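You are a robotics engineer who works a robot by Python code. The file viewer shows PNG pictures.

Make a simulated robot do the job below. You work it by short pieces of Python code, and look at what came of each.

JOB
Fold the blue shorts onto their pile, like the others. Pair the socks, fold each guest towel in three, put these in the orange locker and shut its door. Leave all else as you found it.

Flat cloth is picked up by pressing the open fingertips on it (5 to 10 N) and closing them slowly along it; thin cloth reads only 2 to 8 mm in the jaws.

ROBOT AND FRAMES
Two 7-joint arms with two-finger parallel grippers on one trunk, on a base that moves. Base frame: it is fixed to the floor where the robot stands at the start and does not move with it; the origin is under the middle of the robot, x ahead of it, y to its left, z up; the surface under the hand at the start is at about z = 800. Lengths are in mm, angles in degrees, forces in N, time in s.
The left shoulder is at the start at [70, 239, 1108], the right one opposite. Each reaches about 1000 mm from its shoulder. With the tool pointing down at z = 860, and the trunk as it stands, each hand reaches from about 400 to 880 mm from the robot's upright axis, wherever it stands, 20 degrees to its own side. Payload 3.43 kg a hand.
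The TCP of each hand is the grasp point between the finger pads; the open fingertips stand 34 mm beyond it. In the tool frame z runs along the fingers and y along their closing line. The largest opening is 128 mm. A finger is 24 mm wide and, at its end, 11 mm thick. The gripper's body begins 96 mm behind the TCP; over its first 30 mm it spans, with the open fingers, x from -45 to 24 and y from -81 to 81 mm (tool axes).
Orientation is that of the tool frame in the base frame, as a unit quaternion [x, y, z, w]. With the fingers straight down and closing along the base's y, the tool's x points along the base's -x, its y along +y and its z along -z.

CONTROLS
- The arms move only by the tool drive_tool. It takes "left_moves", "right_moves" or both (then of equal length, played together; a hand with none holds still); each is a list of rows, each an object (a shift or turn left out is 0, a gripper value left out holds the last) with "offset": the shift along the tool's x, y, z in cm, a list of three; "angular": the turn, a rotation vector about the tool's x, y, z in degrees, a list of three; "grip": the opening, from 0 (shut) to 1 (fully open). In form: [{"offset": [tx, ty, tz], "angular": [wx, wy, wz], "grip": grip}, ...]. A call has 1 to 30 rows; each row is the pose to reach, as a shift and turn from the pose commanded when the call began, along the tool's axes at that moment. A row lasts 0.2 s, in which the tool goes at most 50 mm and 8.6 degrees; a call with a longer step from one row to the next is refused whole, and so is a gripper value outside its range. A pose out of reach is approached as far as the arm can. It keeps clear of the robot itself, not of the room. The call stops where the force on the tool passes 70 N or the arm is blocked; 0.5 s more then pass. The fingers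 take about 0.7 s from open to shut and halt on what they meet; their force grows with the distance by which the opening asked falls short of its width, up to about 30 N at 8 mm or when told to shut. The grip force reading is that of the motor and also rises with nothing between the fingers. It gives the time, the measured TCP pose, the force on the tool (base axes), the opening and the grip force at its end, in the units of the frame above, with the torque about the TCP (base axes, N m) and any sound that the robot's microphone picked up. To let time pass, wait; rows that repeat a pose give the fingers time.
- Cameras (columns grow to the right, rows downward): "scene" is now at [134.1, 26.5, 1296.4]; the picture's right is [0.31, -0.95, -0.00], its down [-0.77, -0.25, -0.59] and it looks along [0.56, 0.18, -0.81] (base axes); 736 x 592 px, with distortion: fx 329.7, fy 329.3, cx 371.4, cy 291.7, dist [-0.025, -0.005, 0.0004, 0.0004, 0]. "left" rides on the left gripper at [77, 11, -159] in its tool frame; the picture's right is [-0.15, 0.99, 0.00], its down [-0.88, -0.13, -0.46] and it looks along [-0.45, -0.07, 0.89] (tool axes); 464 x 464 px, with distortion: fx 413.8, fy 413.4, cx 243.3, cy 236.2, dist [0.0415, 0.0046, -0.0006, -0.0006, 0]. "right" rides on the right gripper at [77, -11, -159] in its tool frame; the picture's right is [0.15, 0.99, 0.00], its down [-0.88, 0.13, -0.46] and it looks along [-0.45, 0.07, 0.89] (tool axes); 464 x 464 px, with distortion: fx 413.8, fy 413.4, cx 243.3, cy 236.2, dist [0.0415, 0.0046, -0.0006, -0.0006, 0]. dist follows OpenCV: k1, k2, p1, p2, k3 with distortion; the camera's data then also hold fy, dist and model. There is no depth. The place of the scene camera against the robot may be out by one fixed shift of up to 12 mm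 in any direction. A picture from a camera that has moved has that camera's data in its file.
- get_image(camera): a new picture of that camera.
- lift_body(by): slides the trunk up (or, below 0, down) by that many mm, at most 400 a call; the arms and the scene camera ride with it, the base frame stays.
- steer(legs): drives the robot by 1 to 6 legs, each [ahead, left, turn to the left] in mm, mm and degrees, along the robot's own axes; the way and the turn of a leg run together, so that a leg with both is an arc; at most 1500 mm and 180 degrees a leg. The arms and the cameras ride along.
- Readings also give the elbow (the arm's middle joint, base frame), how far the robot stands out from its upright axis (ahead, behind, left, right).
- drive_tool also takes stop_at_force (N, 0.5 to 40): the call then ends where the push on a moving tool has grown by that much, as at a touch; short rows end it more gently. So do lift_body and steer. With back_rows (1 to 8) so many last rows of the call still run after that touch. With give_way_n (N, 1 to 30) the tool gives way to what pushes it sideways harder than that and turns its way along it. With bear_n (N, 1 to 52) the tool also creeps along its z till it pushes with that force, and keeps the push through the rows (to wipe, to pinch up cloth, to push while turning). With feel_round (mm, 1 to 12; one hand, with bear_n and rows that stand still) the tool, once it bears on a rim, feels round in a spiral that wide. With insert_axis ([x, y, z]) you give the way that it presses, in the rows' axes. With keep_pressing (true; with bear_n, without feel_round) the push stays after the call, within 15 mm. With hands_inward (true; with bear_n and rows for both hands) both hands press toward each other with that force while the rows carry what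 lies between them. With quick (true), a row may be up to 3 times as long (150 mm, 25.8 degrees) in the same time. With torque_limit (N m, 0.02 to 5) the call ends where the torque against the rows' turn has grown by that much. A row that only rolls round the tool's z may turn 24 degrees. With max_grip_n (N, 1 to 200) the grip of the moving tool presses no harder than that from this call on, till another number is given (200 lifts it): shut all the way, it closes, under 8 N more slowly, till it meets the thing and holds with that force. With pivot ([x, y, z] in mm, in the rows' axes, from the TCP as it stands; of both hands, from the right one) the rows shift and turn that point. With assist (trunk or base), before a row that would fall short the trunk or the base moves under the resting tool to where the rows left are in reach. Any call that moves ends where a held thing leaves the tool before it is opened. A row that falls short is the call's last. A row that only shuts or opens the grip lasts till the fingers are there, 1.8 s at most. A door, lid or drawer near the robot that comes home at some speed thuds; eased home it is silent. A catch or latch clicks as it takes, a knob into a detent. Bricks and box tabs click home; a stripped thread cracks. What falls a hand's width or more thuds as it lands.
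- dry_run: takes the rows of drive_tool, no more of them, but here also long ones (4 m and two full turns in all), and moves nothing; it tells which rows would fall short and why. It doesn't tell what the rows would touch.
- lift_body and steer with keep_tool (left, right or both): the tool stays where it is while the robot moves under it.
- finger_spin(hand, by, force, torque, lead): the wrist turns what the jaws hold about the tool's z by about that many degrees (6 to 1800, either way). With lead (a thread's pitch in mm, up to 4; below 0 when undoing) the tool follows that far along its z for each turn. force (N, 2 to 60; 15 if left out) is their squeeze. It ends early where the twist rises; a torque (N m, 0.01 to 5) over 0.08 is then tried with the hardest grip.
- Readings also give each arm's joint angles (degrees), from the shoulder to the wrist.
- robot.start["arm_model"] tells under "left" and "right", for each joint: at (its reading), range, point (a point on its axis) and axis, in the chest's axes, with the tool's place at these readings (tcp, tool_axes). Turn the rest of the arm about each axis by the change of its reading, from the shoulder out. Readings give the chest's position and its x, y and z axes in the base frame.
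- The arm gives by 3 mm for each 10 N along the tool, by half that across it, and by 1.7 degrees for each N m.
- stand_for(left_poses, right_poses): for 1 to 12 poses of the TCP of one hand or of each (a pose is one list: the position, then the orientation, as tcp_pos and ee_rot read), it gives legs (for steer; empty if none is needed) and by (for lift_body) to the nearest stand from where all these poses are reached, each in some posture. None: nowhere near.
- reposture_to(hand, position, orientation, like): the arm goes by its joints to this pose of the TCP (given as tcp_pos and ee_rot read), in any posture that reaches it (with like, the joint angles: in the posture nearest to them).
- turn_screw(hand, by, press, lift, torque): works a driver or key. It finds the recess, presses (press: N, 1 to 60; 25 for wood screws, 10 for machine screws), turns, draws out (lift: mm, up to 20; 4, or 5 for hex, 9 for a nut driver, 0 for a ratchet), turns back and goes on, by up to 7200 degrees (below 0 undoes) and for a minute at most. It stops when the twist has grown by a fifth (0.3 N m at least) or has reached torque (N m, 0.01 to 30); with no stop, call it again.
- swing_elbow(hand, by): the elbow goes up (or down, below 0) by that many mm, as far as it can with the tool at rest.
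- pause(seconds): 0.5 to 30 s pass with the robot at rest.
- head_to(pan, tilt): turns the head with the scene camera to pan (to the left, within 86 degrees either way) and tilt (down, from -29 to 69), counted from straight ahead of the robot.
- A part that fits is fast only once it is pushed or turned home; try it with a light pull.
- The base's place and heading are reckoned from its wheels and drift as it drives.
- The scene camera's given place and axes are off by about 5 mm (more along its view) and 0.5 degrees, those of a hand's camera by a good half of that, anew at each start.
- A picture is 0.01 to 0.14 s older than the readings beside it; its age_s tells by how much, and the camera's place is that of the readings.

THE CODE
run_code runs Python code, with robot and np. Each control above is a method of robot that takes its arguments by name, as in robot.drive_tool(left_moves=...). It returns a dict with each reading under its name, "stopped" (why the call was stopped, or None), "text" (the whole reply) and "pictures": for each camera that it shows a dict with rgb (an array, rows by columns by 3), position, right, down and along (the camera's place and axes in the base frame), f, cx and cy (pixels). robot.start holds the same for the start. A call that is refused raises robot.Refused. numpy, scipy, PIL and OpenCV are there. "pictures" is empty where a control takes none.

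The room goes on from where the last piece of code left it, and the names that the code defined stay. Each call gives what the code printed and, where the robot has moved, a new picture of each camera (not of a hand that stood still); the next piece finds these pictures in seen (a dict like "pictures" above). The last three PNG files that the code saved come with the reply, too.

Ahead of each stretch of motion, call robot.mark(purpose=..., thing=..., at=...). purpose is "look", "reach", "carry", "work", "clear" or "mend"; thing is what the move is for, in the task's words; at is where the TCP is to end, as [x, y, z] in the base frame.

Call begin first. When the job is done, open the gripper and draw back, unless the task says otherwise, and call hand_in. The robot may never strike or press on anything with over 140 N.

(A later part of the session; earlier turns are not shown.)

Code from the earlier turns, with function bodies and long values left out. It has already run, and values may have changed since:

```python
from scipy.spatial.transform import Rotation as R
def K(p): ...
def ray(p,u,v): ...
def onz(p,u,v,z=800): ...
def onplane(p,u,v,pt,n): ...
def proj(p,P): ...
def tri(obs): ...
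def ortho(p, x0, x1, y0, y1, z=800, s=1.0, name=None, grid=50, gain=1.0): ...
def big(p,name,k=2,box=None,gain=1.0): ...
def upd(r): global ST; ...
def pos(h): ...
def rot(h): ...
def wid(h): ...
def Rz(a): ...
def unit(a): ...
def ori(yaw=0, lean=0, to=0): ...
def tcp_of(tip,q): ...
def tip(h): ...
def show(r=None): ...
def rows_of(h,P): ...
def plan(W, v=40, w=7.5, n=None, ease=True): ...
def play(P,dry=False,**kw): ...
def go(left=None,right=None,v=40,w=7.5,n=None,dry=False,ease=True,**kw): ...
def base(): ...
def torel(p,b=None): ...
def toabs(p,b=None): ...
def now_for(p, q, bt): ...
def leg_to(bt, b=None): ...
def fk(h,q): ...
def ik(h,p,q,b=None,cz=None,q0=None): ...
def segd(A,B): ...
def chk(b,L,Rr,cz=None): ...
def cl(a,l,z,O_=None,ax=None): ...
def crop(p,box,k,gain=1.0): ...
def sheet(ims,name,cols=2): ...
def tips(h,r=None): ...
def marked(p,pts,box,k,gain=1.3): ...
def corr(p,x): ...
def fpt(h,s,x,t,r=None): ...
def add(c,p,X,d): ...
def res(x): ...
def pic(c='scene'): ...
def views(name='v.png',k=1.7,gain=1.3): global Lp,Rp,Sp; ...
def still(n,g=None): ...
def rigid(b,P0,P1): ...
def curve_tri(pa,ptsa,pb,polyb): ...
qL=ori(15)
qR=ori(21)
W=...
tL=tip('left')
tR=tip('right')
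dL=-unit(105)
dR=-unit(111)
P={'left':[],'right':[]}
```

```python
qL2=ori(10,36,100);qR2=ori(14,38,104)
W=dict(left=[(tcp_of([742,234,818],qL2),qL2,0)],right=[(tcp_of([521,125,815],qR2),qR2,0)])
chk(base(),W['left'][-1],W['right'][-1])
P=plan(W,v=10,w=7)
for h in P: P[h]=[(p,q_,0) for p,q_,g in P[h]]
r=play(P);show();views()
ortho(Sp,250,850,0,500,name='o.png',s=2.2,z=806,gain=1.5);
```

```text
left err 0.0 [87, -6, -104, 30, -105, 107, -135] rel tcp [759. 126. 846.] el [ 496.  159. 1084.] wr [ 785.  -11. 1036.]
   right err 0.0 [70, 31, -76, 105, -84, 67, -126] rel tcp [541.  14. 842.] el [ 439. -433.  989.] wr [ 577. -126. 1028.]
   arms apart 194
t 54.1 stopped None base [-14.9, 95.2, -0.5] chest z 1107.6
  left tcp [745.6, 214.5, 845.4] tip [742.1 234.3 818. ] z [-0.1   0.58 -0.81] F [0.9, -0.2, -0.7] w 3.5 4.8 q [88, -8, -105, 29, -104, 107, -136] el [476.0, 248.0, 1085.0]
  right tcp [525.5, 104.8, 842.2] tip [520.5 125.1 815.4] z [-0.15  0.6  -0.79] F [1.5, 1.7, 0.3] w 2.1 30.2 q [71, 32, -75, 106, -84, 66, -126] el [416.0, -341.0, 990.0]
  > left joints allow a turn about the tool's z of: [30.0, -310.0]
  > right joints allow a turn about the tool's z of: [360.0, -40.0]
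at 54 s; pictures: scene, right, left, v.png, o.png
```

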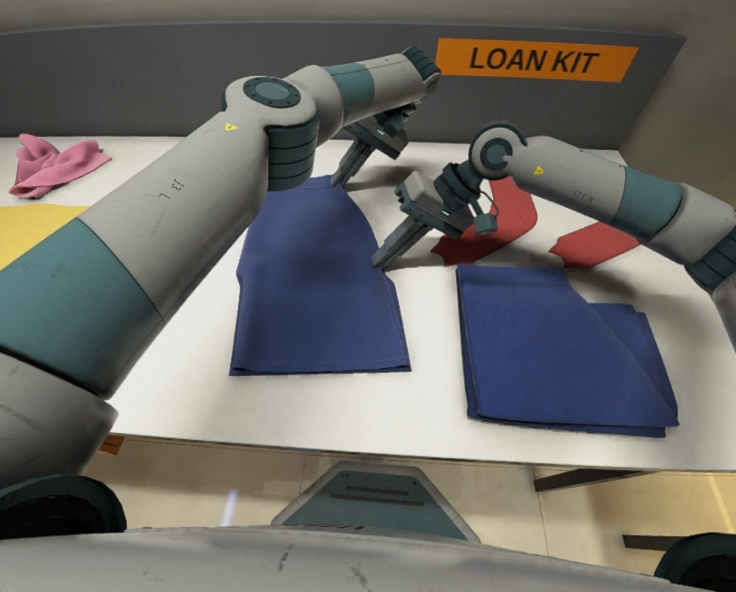

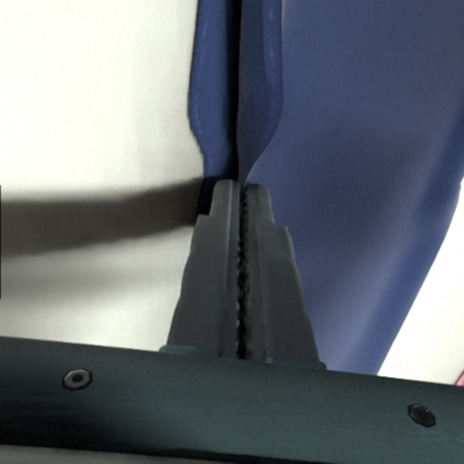

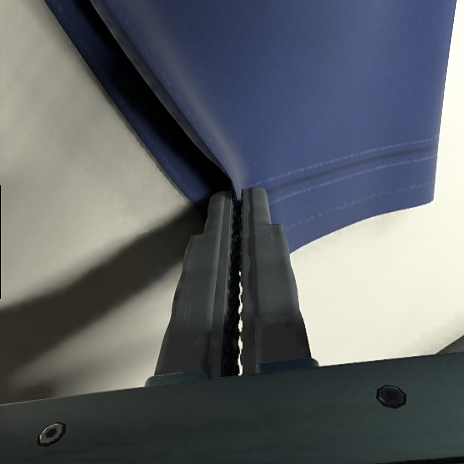

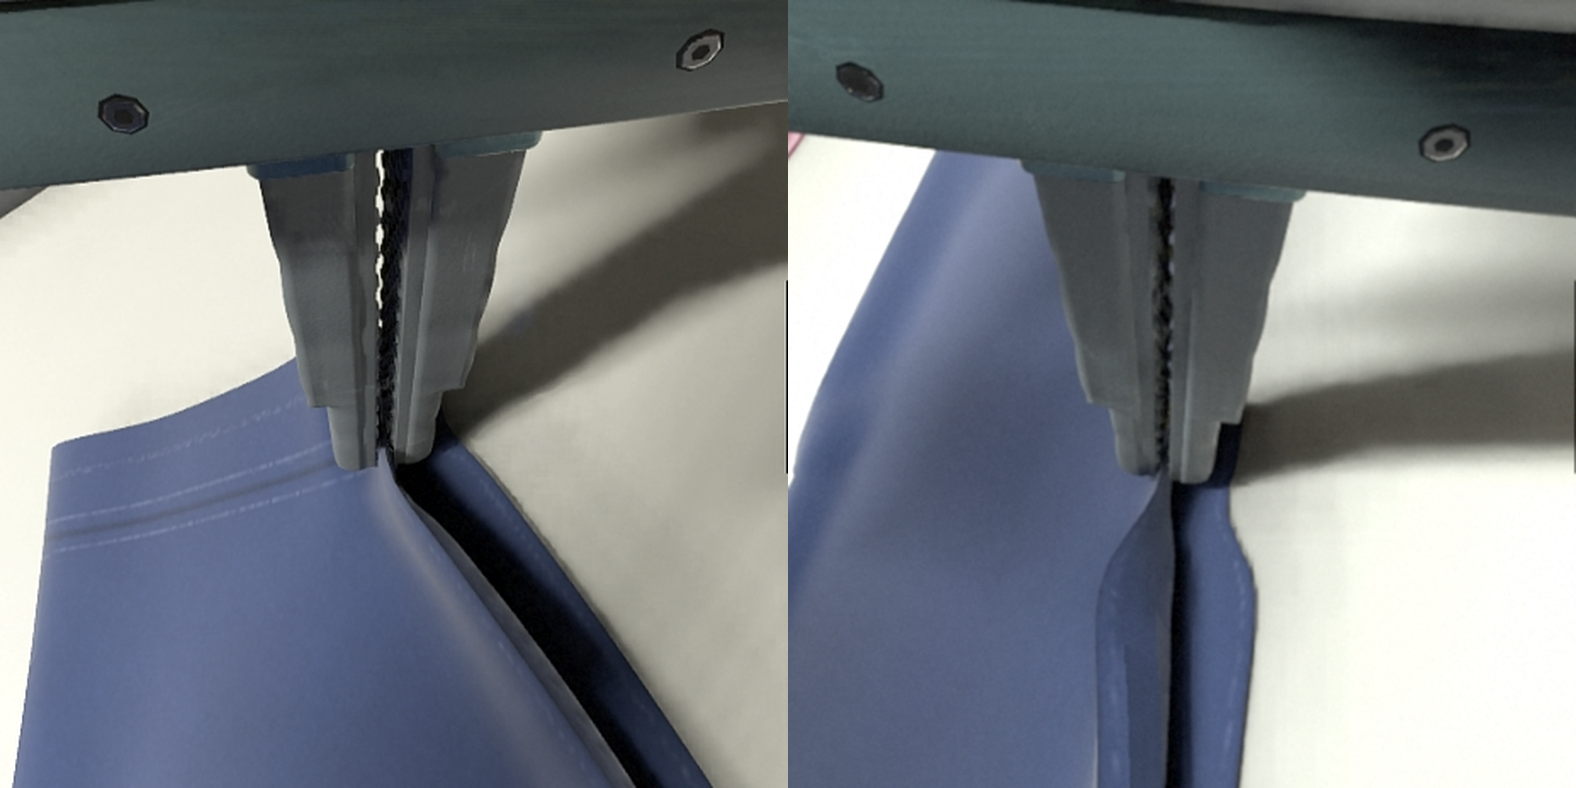

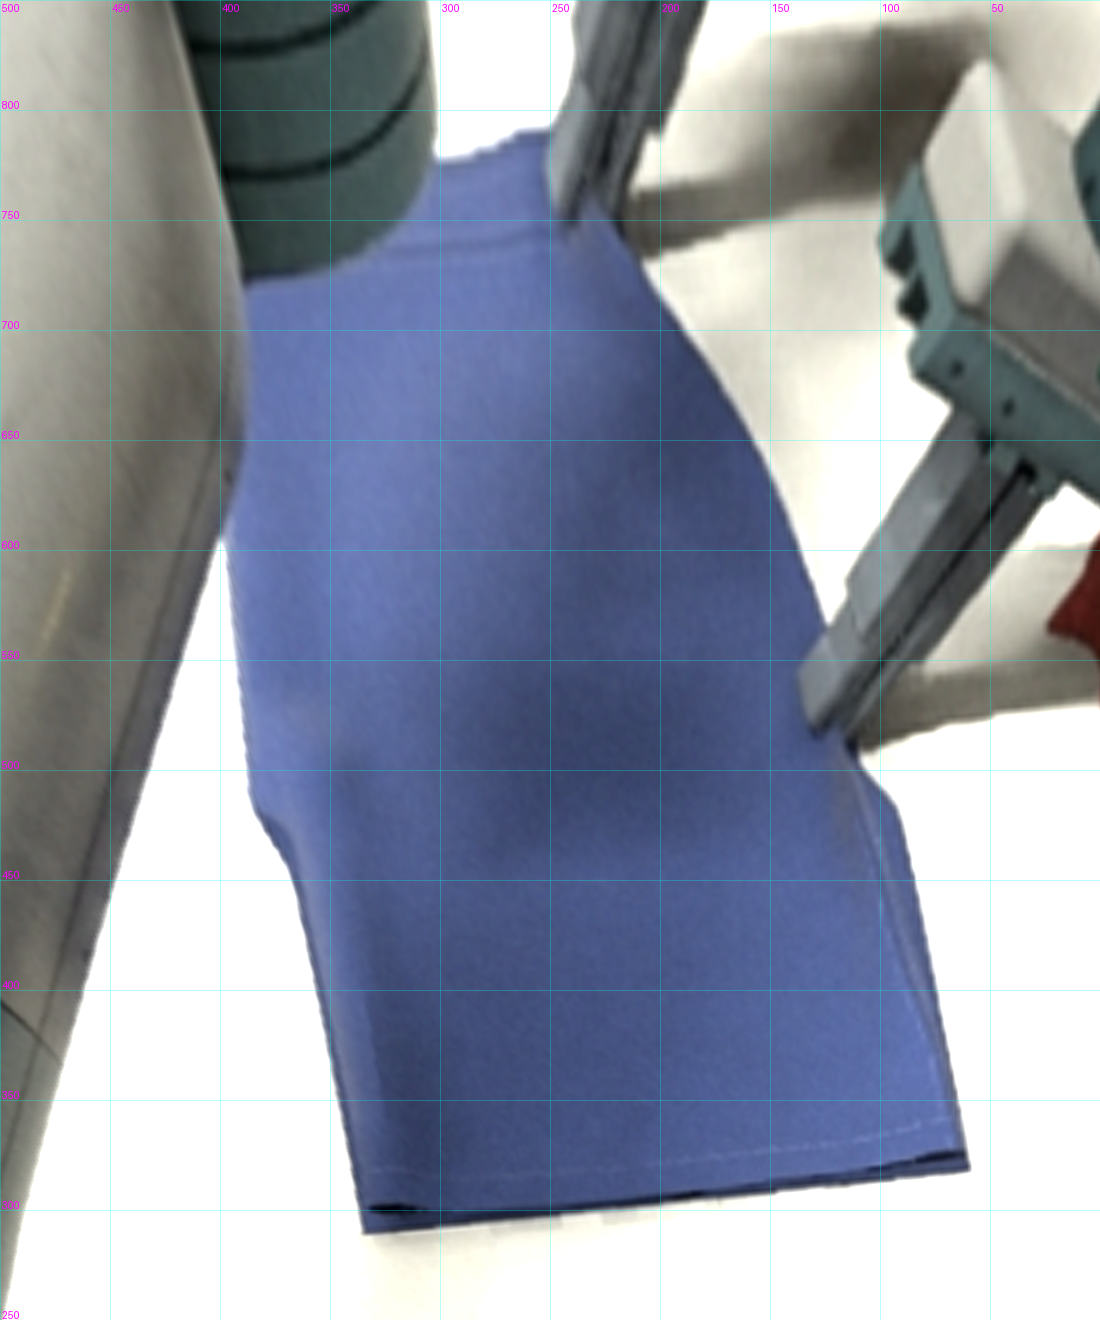

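```python
O=np.array([477,387,0.]);AX=5.6
qL3=ori(AX+90,7,AX-90);qR3=ori(AX-90,7,AX+90)
gL=cl(26,-34,800);gR=cl(26,-250,800);print(gL,gR)
robot.mark(purpose='clear',thing='blue shorts',at=[742,215,890])
P={'left':[(tcp_of([742,234,820],qL2),qL2,20),(tcp_of([742,233,822],qL2),qL2,20)],'right':[(tcp_of([520.5,125,818],qR2),qR2,20),(tcp_of([520.5,124,820],qR2),qR2,20)]}
for k,(dy,dz) in enumerate([(-8,6),(-18,20),(-22,42)]):
    a=ori(10,36-5*(k+1),100);b=ori(14,38-5*(k+1),104)
    P['left'].append((tcp_of([742,233+dy,822+dz],a),a,22));P['right'].append((tcp_of([520.5,124+dy,820+dz],b),b,22))
r=play(P);show()
W=dict(left=[(tcp_of([610,335,885],ori(55,8,80)),ori(55,8,80),60),(tcp_of(gL+[0,0,42],qL3),qL3,72)],
       right=[(tcp_of([525,112,885],ori(-40,14,100)),ori(-40,14,100),60),(tcp_of(gR+[0,0,42],qR3),qR3,72)])
chk(base(),W['left'][-1],W['right'][-1])
P=plan(W,w=8);play(P,dry=True)
views();ortho(Sp,250,850,0,500,name='o.png',s=2.2,z=806,gain=1.5);
```

```text
[506.19373099 355.69942379 800.        ] [527.27163734 140.7303054  800.        ]
t 55.8 stopped None base [-14.9, 95.2, -0.5] chest z 1108.1
  left tcp [742.5, 198.8, 894.9] tip [740.5 210.9 863.2] z [-0.06  0.36 -0.93] F [-0.3, 0.3, -0.2] w 20.6 0.0 q [93, 3, -96, 47, -97, 104, -128] el [485.0, 326.0, 1128.0]
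  right tcp [524.6, 88.8, 892.9] tip [521.3 101.8 861.6] z [-0.1   0.38 -0.92] F [0.6, 0.8, 0.0] w 23.1 0.1 q [82, 29, -79, 108, -84, 78, -116] el [443.0, -320.0, 1063.0]
  > left joints allow a turn about the tool's z of: [40.0, -300.0]
  > right joints allow a turn about the tool's z of: [290.0, -50.0]
   left err 0.0 [89, 57, -89, 120, -88, 84, -21] rel tcp [518. 269. 876.] el [ 332.  582. 1108.] wr [ 515.  298. 1110.]
   right err 0.0 [87, 15, -86, 102, -91, 87, -9] rel tcp [542.  46. 876.] el [ 497. -317. 1091.] wr [ 545.   18. 1110.]
   arms apart 224
every row is in reach
at 56 s; pictures: scene, right, left, v.png, o.png
```

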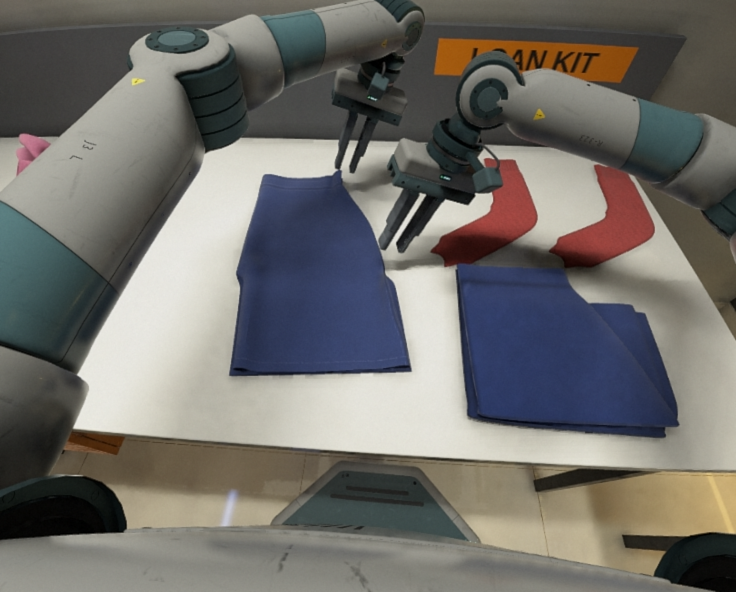

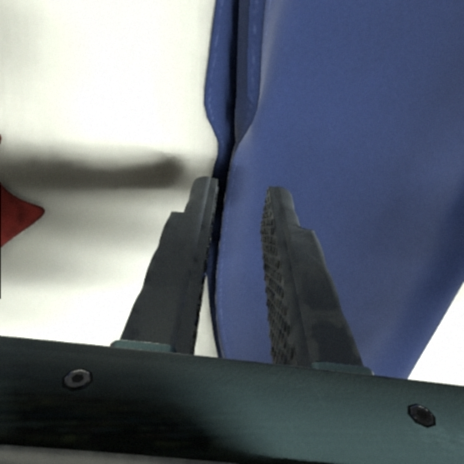

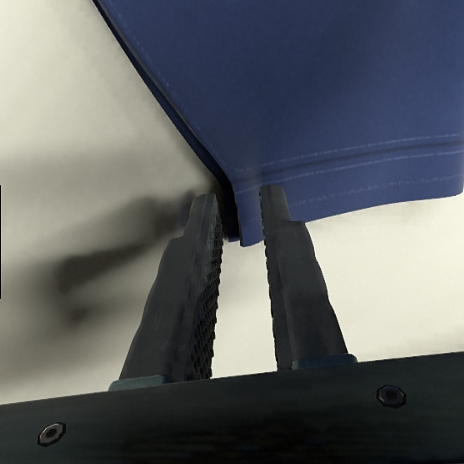

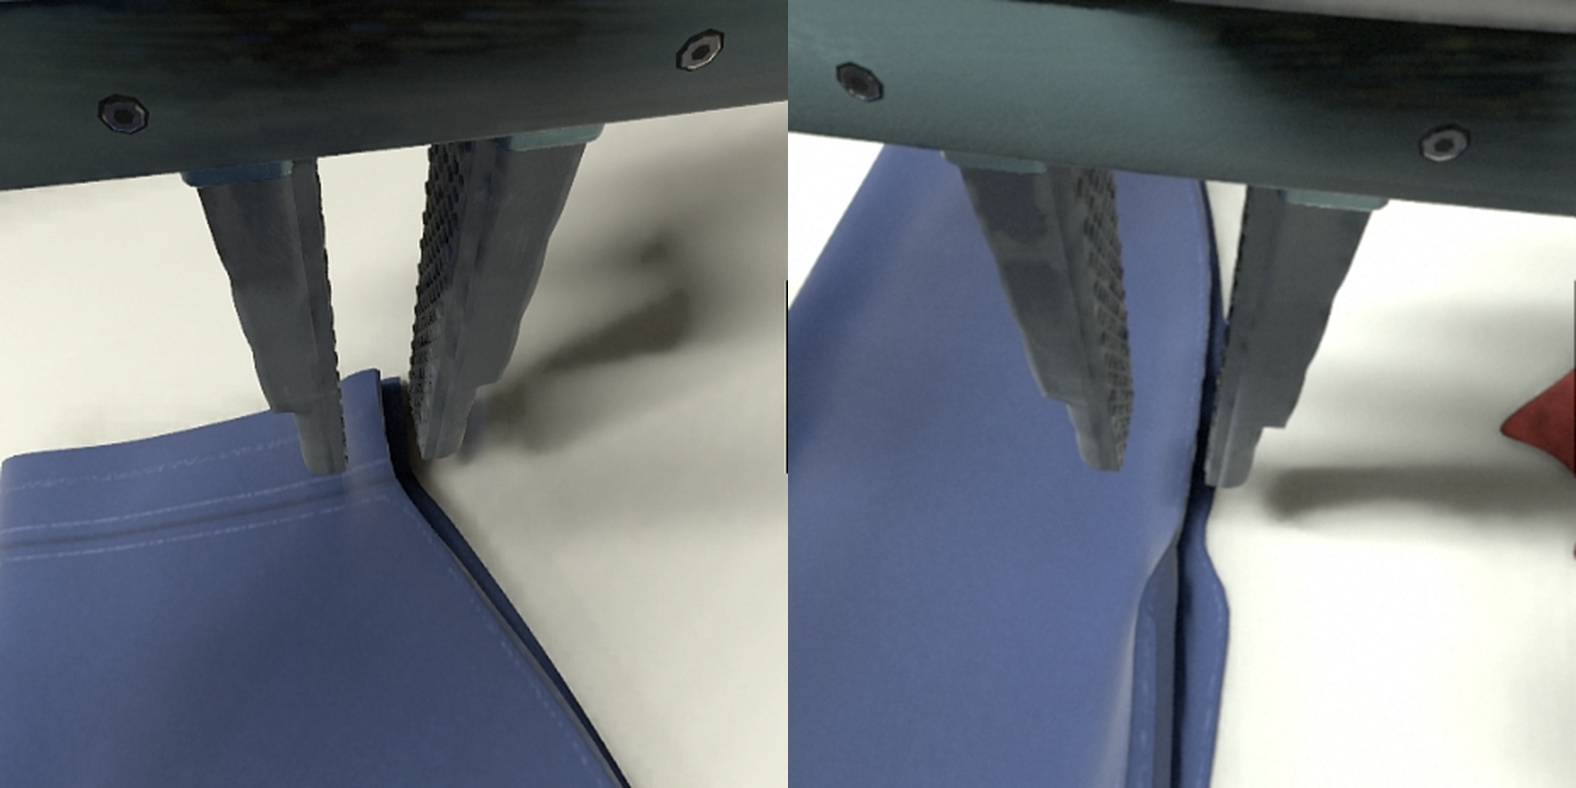

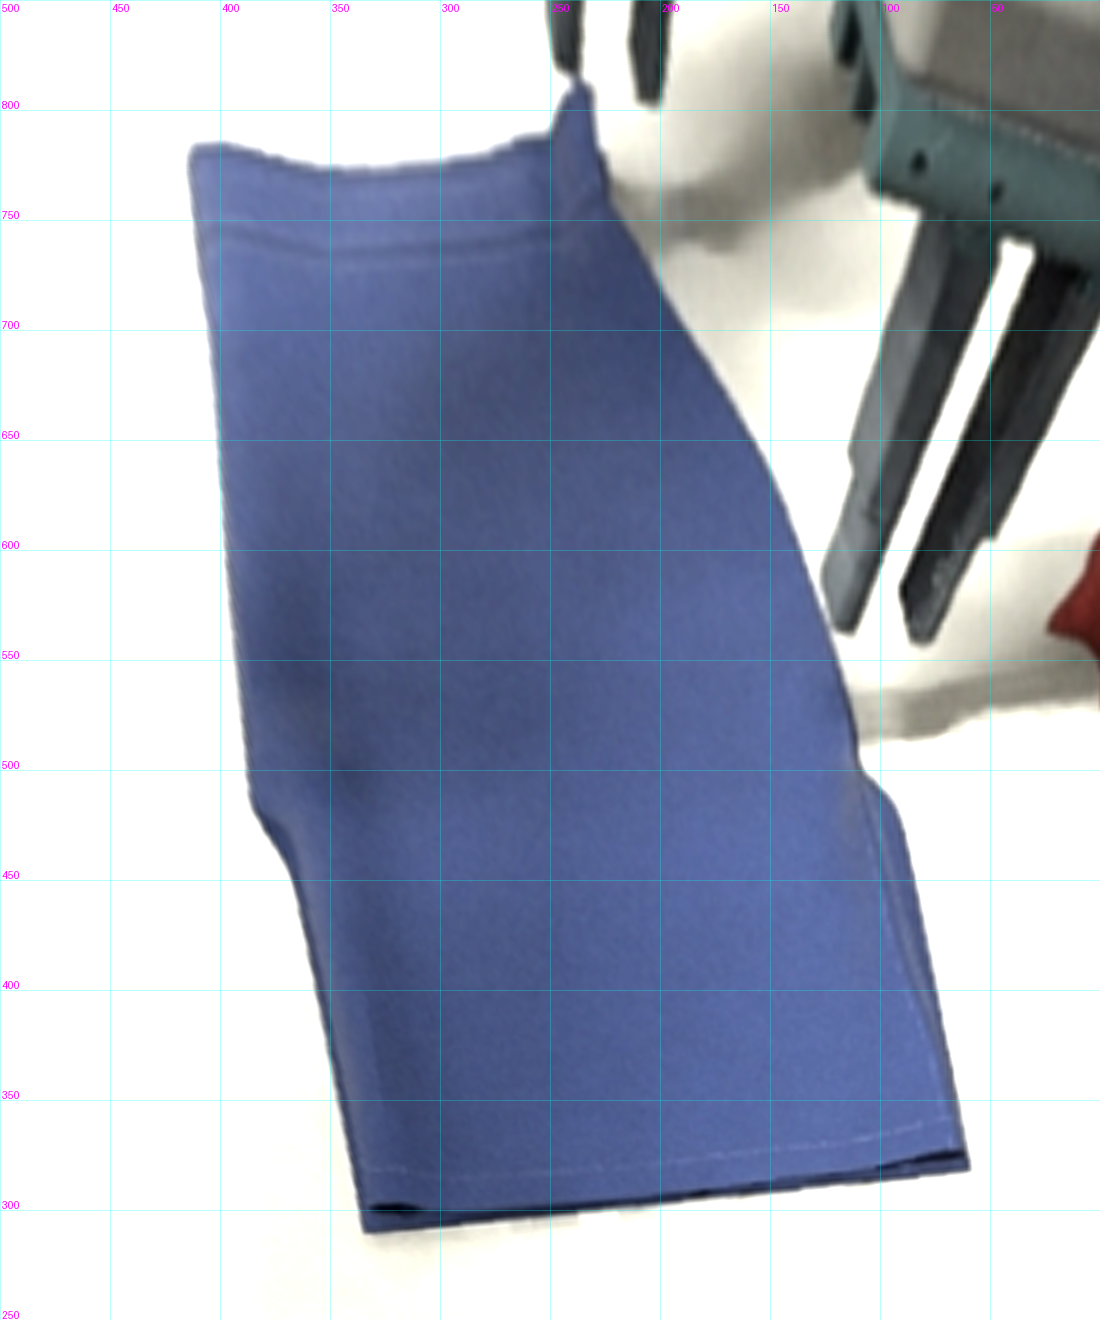

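```python
robot.mark(purpose='reach',thing='blue shorts, cross-fold line',at=tcp_of(gL+[0,0,6],qL3).round().tolist())
gL=cl(26,-37,800);gR=cl(26,-250,800)
W=dict(left=[(tcp_of([610,335,880],ori(55,8,80)),ori(55,8,80),60),(tcp_of(gL+[0,2,45],qL3),qL3,74),(tcp_of(gL+[0,1,14],qL3),qL3,74)],
       right=[(tcp_of([525,112,880],ori(-40,14,100)),ori(-40,14,100),60),(tcp_of(gR+[0,-2,45],qR3),qR3,74),(tcp_of(gR+[0,-1,14],qR3),qR3,74)])
r=play(plan(W,w=8));show()
if not r['stopped']:
    r=upd(robot.drive_tool(left_moves=still(5),right_moves=still(5),bear_n=9));show()
views()
```

```text
t 60.6 stopped None base [-14.9, 95.2, -0.5] chest z 1106.2
  left tcp [507.6, 357.5, 847.5] tip [508.1 353.2 813.8] z [ 0.01 -0.13 -0.99] F [-0.4, 0.2, 0.3] w 74.2 0.1 q [89, 56, -92, 120, -90, 81, -20] el [324.0, 673.0, 1100.0]
  right tcp [526.9, 136.1, 847.7] tip [526.6 140.2 814. ] z [-0.01  0.12 -0.99] F [0.6, 0.6, 0.5] w 74.2 0.0 q [88, 16, -90, 103, -92, 82, -8] el [475.0, -228.0, 1089.0]
  > left joints allow a turn about the tool's z of: [150.0, -190.0]
  > right joints allow a turn about the tool's z of: [180.0, -160.0]
t 61.8 stopped None base [-14.9, 95.2, -0.5] chest z 1106.6
  left tcp [507.5, 356.0, 839.1] tip [508.  351.8 805.4] z [ 0.02 -0.12 -0.99] F [0.2, 0.7, 8.8] w 74.2 0.0 q [88, 56, -93, 120, -91, 80, -20] el [325.0, 672.0, 1096.0]
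  right tcp [526.9, 136.6, 839.3] tip [526.6 140.7 805.5] z [-0.01  0.12 -0.99] F [1.2, -0.8, 6.5] w 74.2 0.0 q [87, 16, -91, 103, -93, 82, -9] el [475.0, -227.0, 1084.0]
  > left joints allow a turn about the tool's z of: [150.0, -190.0]
  > right joints allow a turn about the tool's z of: [180.0, -160.0]
at 62 s; pictures: scene, right, left, v.png
```

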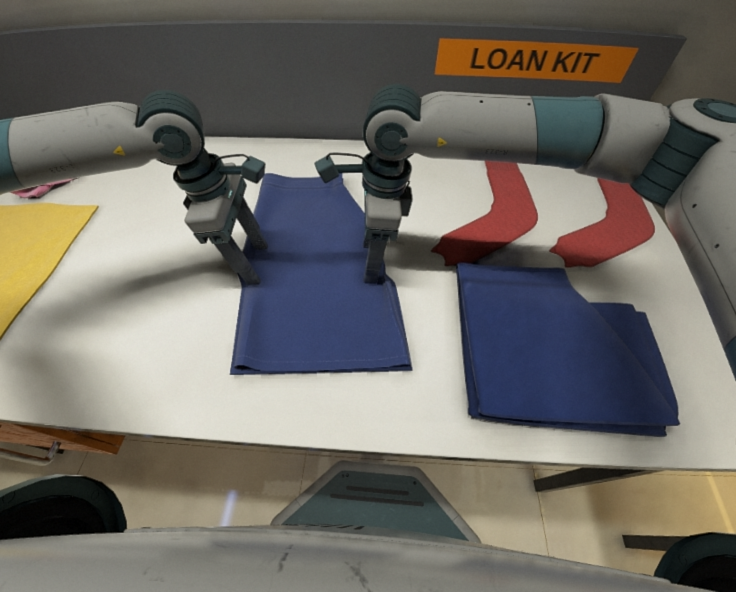

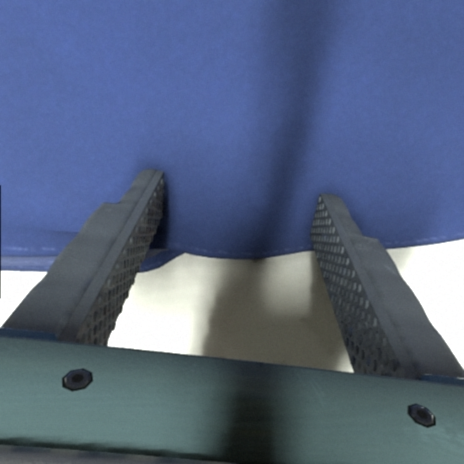

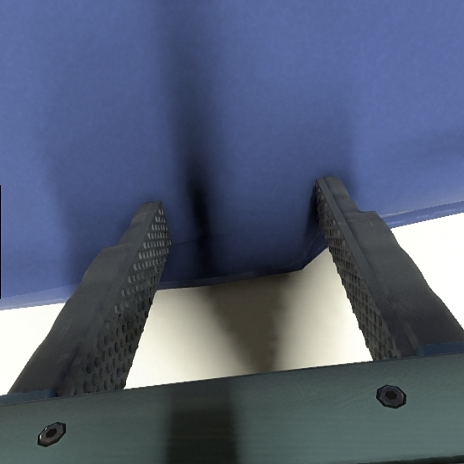

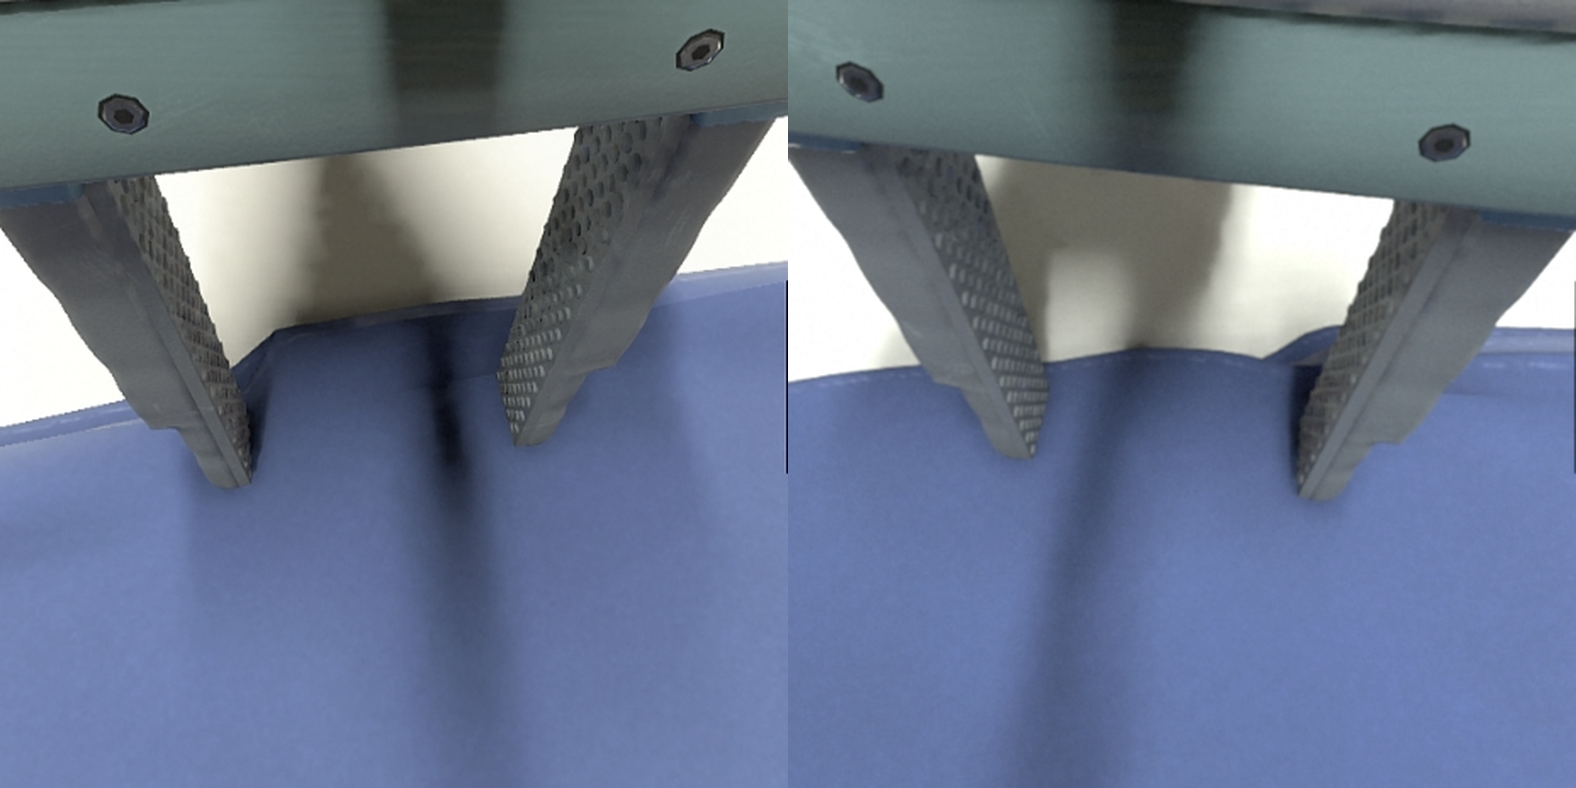

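```python
g=[74,64,54,44,34,24,14,0]
r=upd(robot.drive_tool(left_moves=still(8,g),right_moves=still(8,g),bear_n=9));show()
views()
```

```text
t 65.4 stopped None base [-14.9, 95.3, -0.5] chest z 1106.4
  left tcp [506.6, 355.3, 839.2] tip [507.  351.  805.5] z [ 0.01 -0.13 -0.99] F [-2.5, -0.8, 8.7] w 7.7 17.7 q [88, 56, -92, 120, -91, 80, -20] el [325.0, 672.0, 1095.0]
  right tcp [527.4, 138.0, 840.3] tip [527.2 142.3 806.6] z [-0.01  0.13 -0.99] F [1.6, 2.5, 10.0] w 8.8 23.0 q [87, 16, -91, 103, -93, 82, -9] el [475.0, -227.0, 1083.0]
  > left joints allow a turn about the tool's z of: [150.0, -190.0]
  > right joints allow a turn about the tool's z of: [180.0, -160.0]
at 65 s; pictures: scene, right, left, v.png
```

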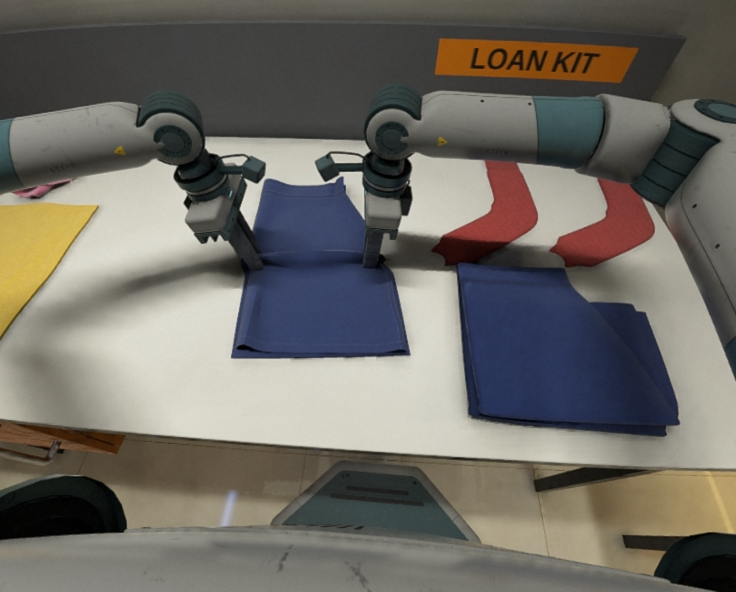

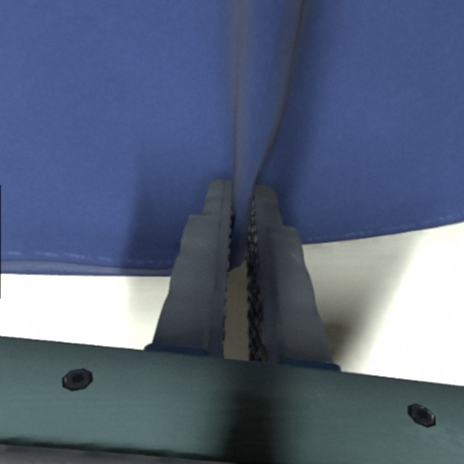

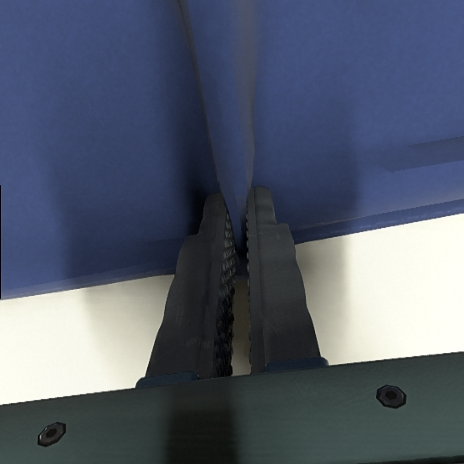

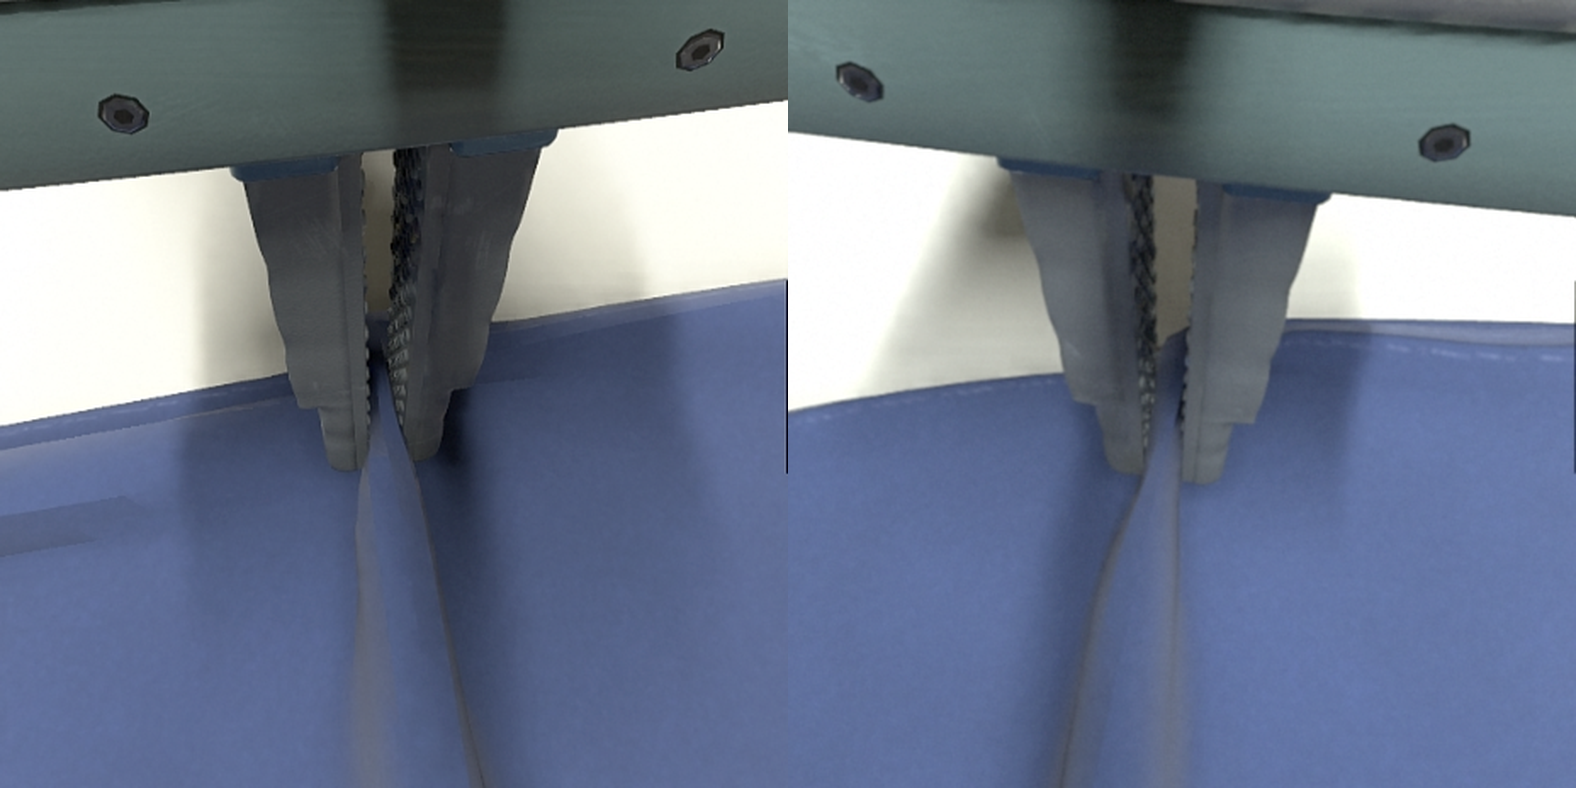

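```python
for n,uv,z in [('top near L',(478,416),823),('top near R',(679,424),823),('top far L',(463,265),823),('top far R',(565,269),823),('hem R',(639,306),815),('low near L',(469,418),808),('low near R',(666,436),808),('low hem',(648,313),808),('low far L',(457,268),810)]: print(n,onz(Sp,*uv,z).round())
robot.mark(purpose='carry',thing='blue shorts onto their pile',at=[300,-70,860])
tL=tip('left');tR=tip('right')
P=plan(dict(left=[(tcp_of([tL[0],tL[1],1075],qL3),qL3,0)],right=[(tcp_of([tR[0],tR[1],1075],qR3),qR3,0)]),v=28)
for h in P: P[h]=[(p,q_,0) for p,q_,g in P[h]]
r=play(P);show();views();big(Sp,'a.png',gain=1.5)
```

```text
top near L [251. -30. 823.]
top near R [ 258. -305.  823.]
top far L [518. -30. 823.]
top far R [ 523. -215.  823.]
hem R [ 457. -329.  815.]
low near L [252. -21. 808.]
low near R [ 245. -293.  808.]
low hem [ 448. -346.  808.]
low far L [521. -22. 810.]
t 68.3 stopped None base [-14.9, 95.2, -0.5] chest z 1107.6
  left tcp [508.2, 355.7, 1104.8] tip [ 508.6  351.7 1071. ] z [ 0.01 -0.12 -0.99] F [0.6, -0.2, -2.1] w 7.3 16.7 q [111, 51, -81, 109, -66, 103, -21] el [331.0, 648.0, 1219.0]
  right tcp [528.8, 139.3, 1103.8] tip [ 528.3  143.2 1070. ] z [-0.02  0.11 -0.99] F [0.6, 1.2, -1.5] w 8.8 22.4 q [107, 12, -77, 92, -71, 99, -12] el [459.0, -205.0, 1239.0]
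  > left joints allow a turn about the tool's z of: [150.0, -200.0]
  > right joints allow a turn about the tool's z of: [230.0, -160.0]
at 70 s; pictures: scene, right, left, v.png, a.png
```

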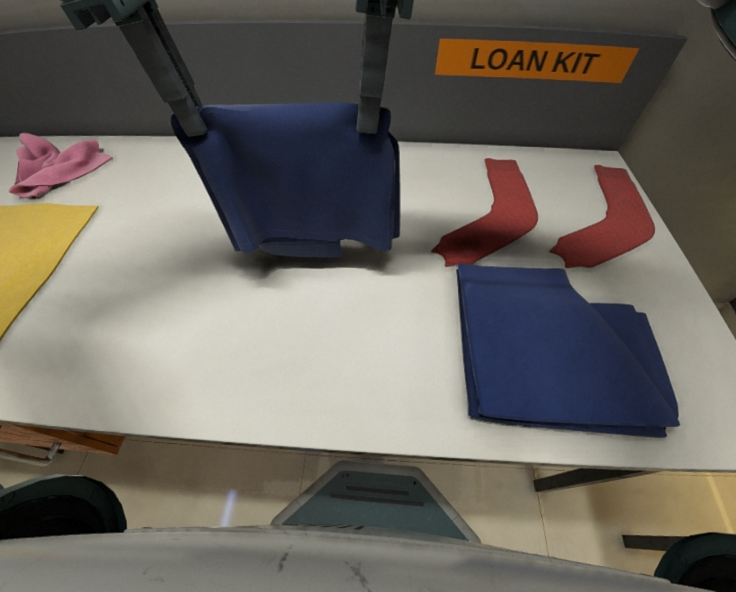

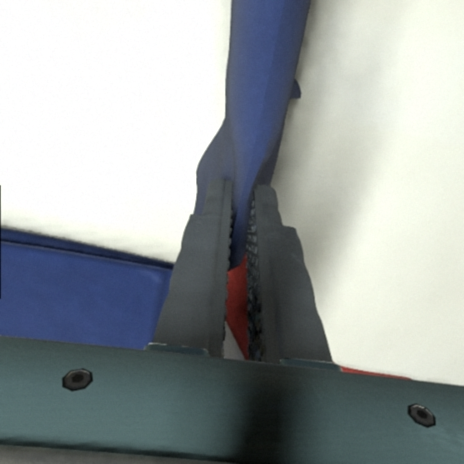

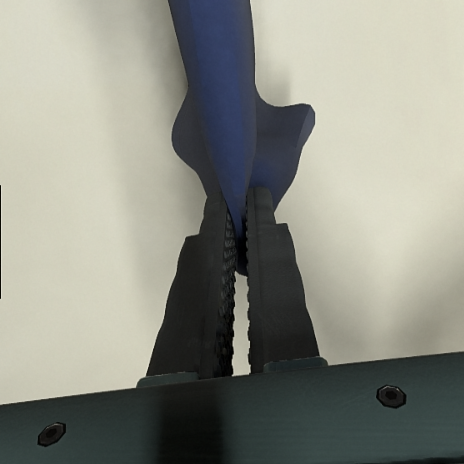

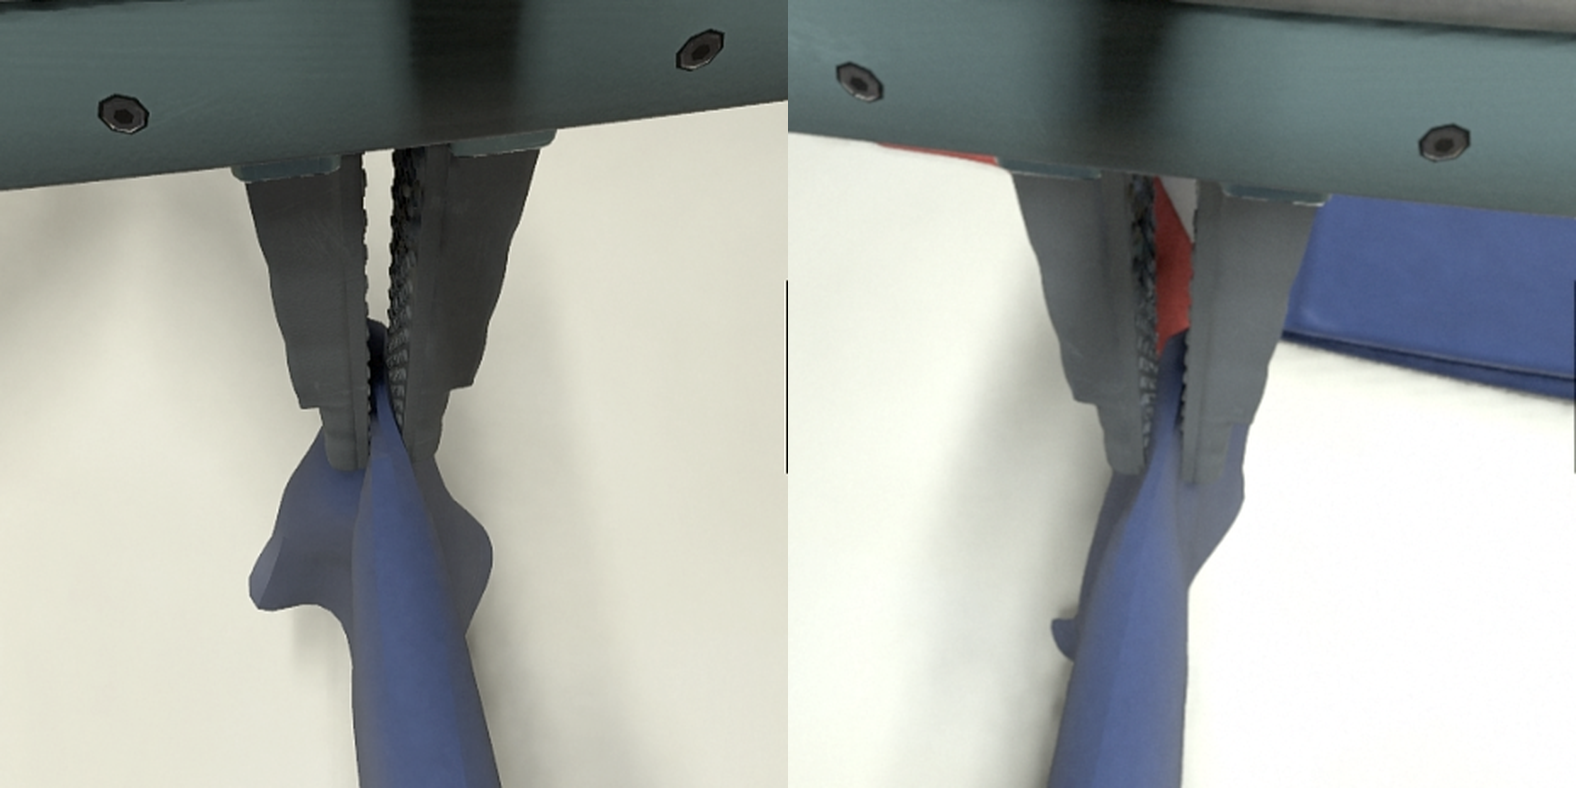

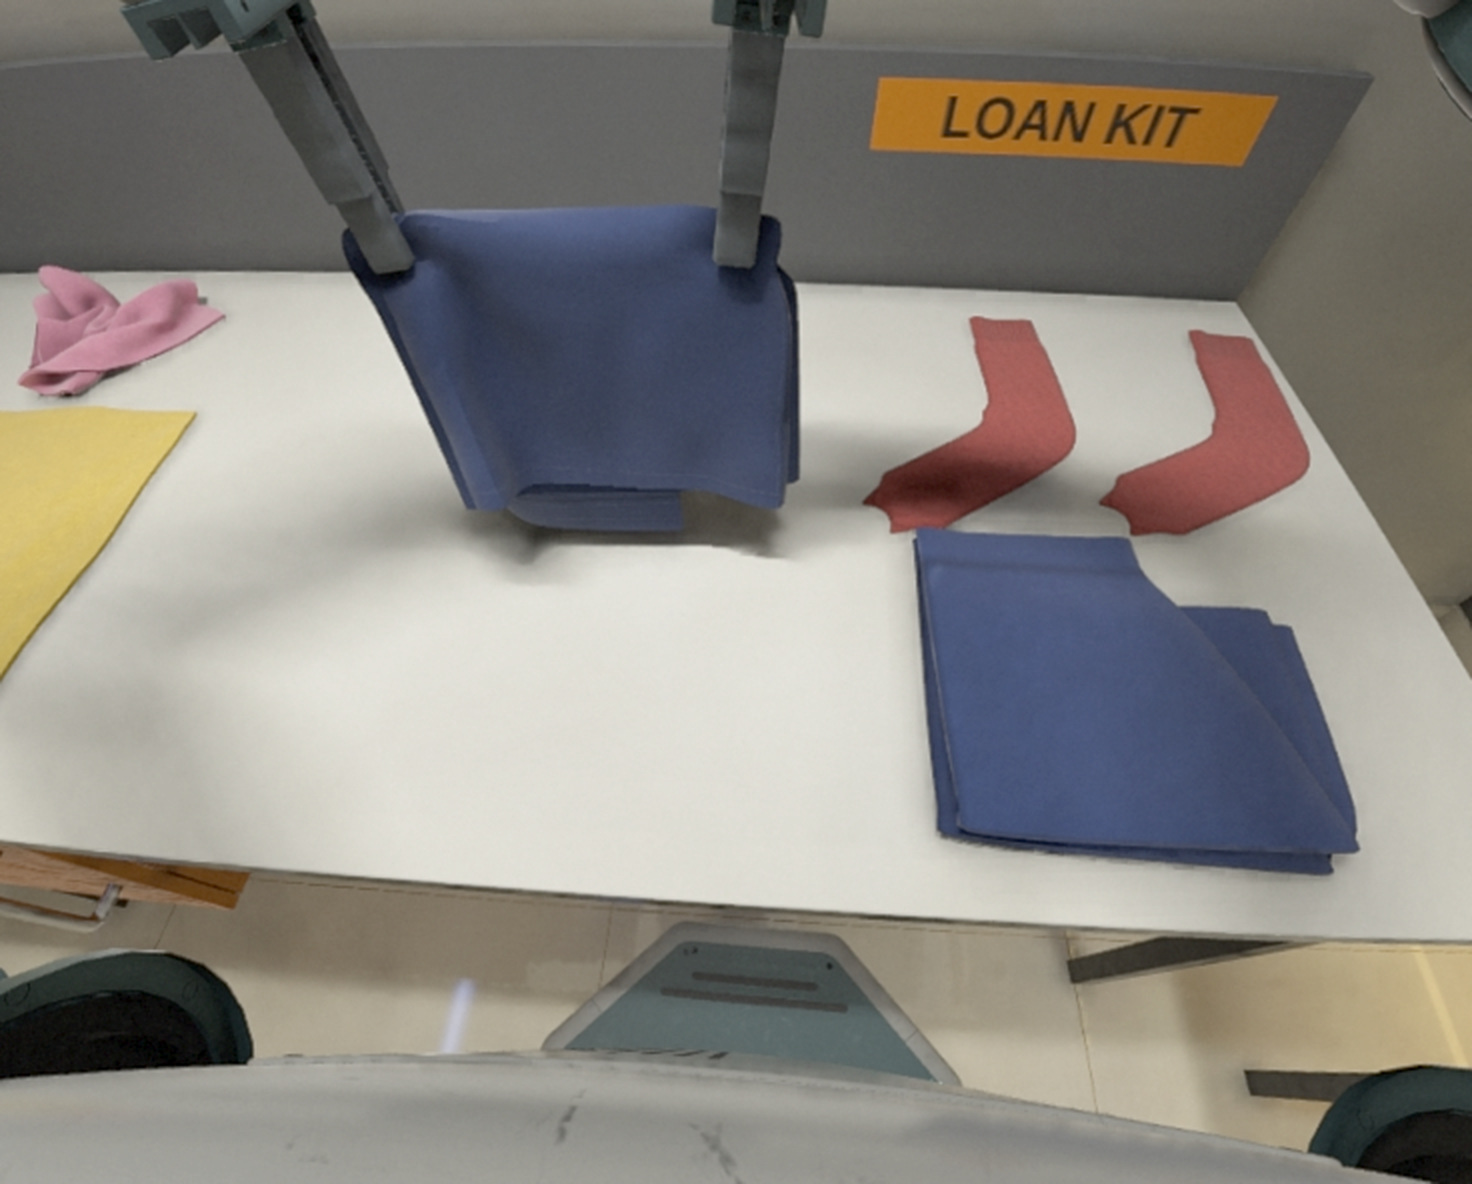

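```python
print(onplane(Sp,340,265,[535,0,0],[1,0,0]).round(),onplane(Sp,390,253,[510,0,0],[1,0,0]).round(),onplane(Sp,290,104,[518,0,0],[1,0,0]).round())
AP=1.0;OP=np.array([251,-30,0.])
def hands(a,z,t,sp=0):
    out=[]
    for l,yw,to in((-35+sp,AP+90,AP-90),(-245-sp,AP-90,AP+90)):
        q=R.from_rotvec(np.cross([0,0,-1.],unit(AP))*np.radians(t))*ori(yw,7,to)
        out.append((tcp_of(cl(a,l,z,OP,AP),q),q,0))
    return out
B4=np.array([-255,-170,0.])
chk(base(),*hands(275,1080,0))
for a,z,t in[(275,1075,0),(200,1000,15),(100,915,35),(35,845,55)]: chk(B4,*hands(a,z,t))
L_,R_=hands(275,1080,0)
P=plan(dict(left=[L_],right=[R_]),v=30)
play(P,dry=True)
```

```text
[535. 200. 783.] [510. 103. 855.] [ 518.  232. 1098.]
   left err 0.0 [112, 0, -83, 79, -68, 93, -6] rel tcp [ 543. -147. 1114.] el [ 470.  205. 1277.] wr [ 542. -118. 1348.]
   right err 0.0 [105, 57, -74, 99, -71, 112, -43] rel tcp [ 548. -365. 1114.] el [ 320. -584. 1188.] wr [ 549. -393. 1348.]
   arms apart 218
   left err 0.0 [108, 8, -89, 35, -76, 103, -59] rel tcp [ 781.  114. 1109.] el [ 482.  267. 1243.] wr [ 781.  143. 1343.]
   right err 0.0 [107, 5, -85, 30, -80, 105, -63] rel tcp [ 785. -104. 1109.] el [ 485. -246. 1238.] wr [ 786. -133. 1343.]
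   arms apart 218
   left err 0.0 [103, 29, -87, 90, -89, 86, -28] rel tcp [ 698.  112. 1033.] el [ 454.  419. 1200.] wr [ 637.  140. 1259.]
   right err 0.0 [100, 28, -83, 89, -90, 88, -30] rel tcp [ 702. -106. 1033.] el [ 461. -412. 1186.] wr [ 641. -136. 1259.]
   arms apart 218
   left err 0.0 [91, 38, -87, 130, -122, 87, 1] rel tcp [587. 111. 943.] el [ 434.  474. 1119.] wr [ 452.  137. 1135.]
   right err 0.0 [89, 37, -85, 129, -122, 87, -2] rel tcp [ 591. -108.  943.] el [ 434. -475. 1111.] wr [ 457. -139. 1135.]
   arms apart 218
   left err 36.6 [91, 28, -118, 141, -161, 95, 31] rel tcp [544.  96. 851.] el [ 468.  411. 1106.] wr [353. 115. 990.]
   right err 34.4 [102, 23, -131, 141, -161, 88, 41] rel tcp [546. -97. 852.] el [ 475. -384. 1172.] wr [ 357. -124.  991.]
   arms apart 193
every row is in reach
at 73 s; pictures: scene
```

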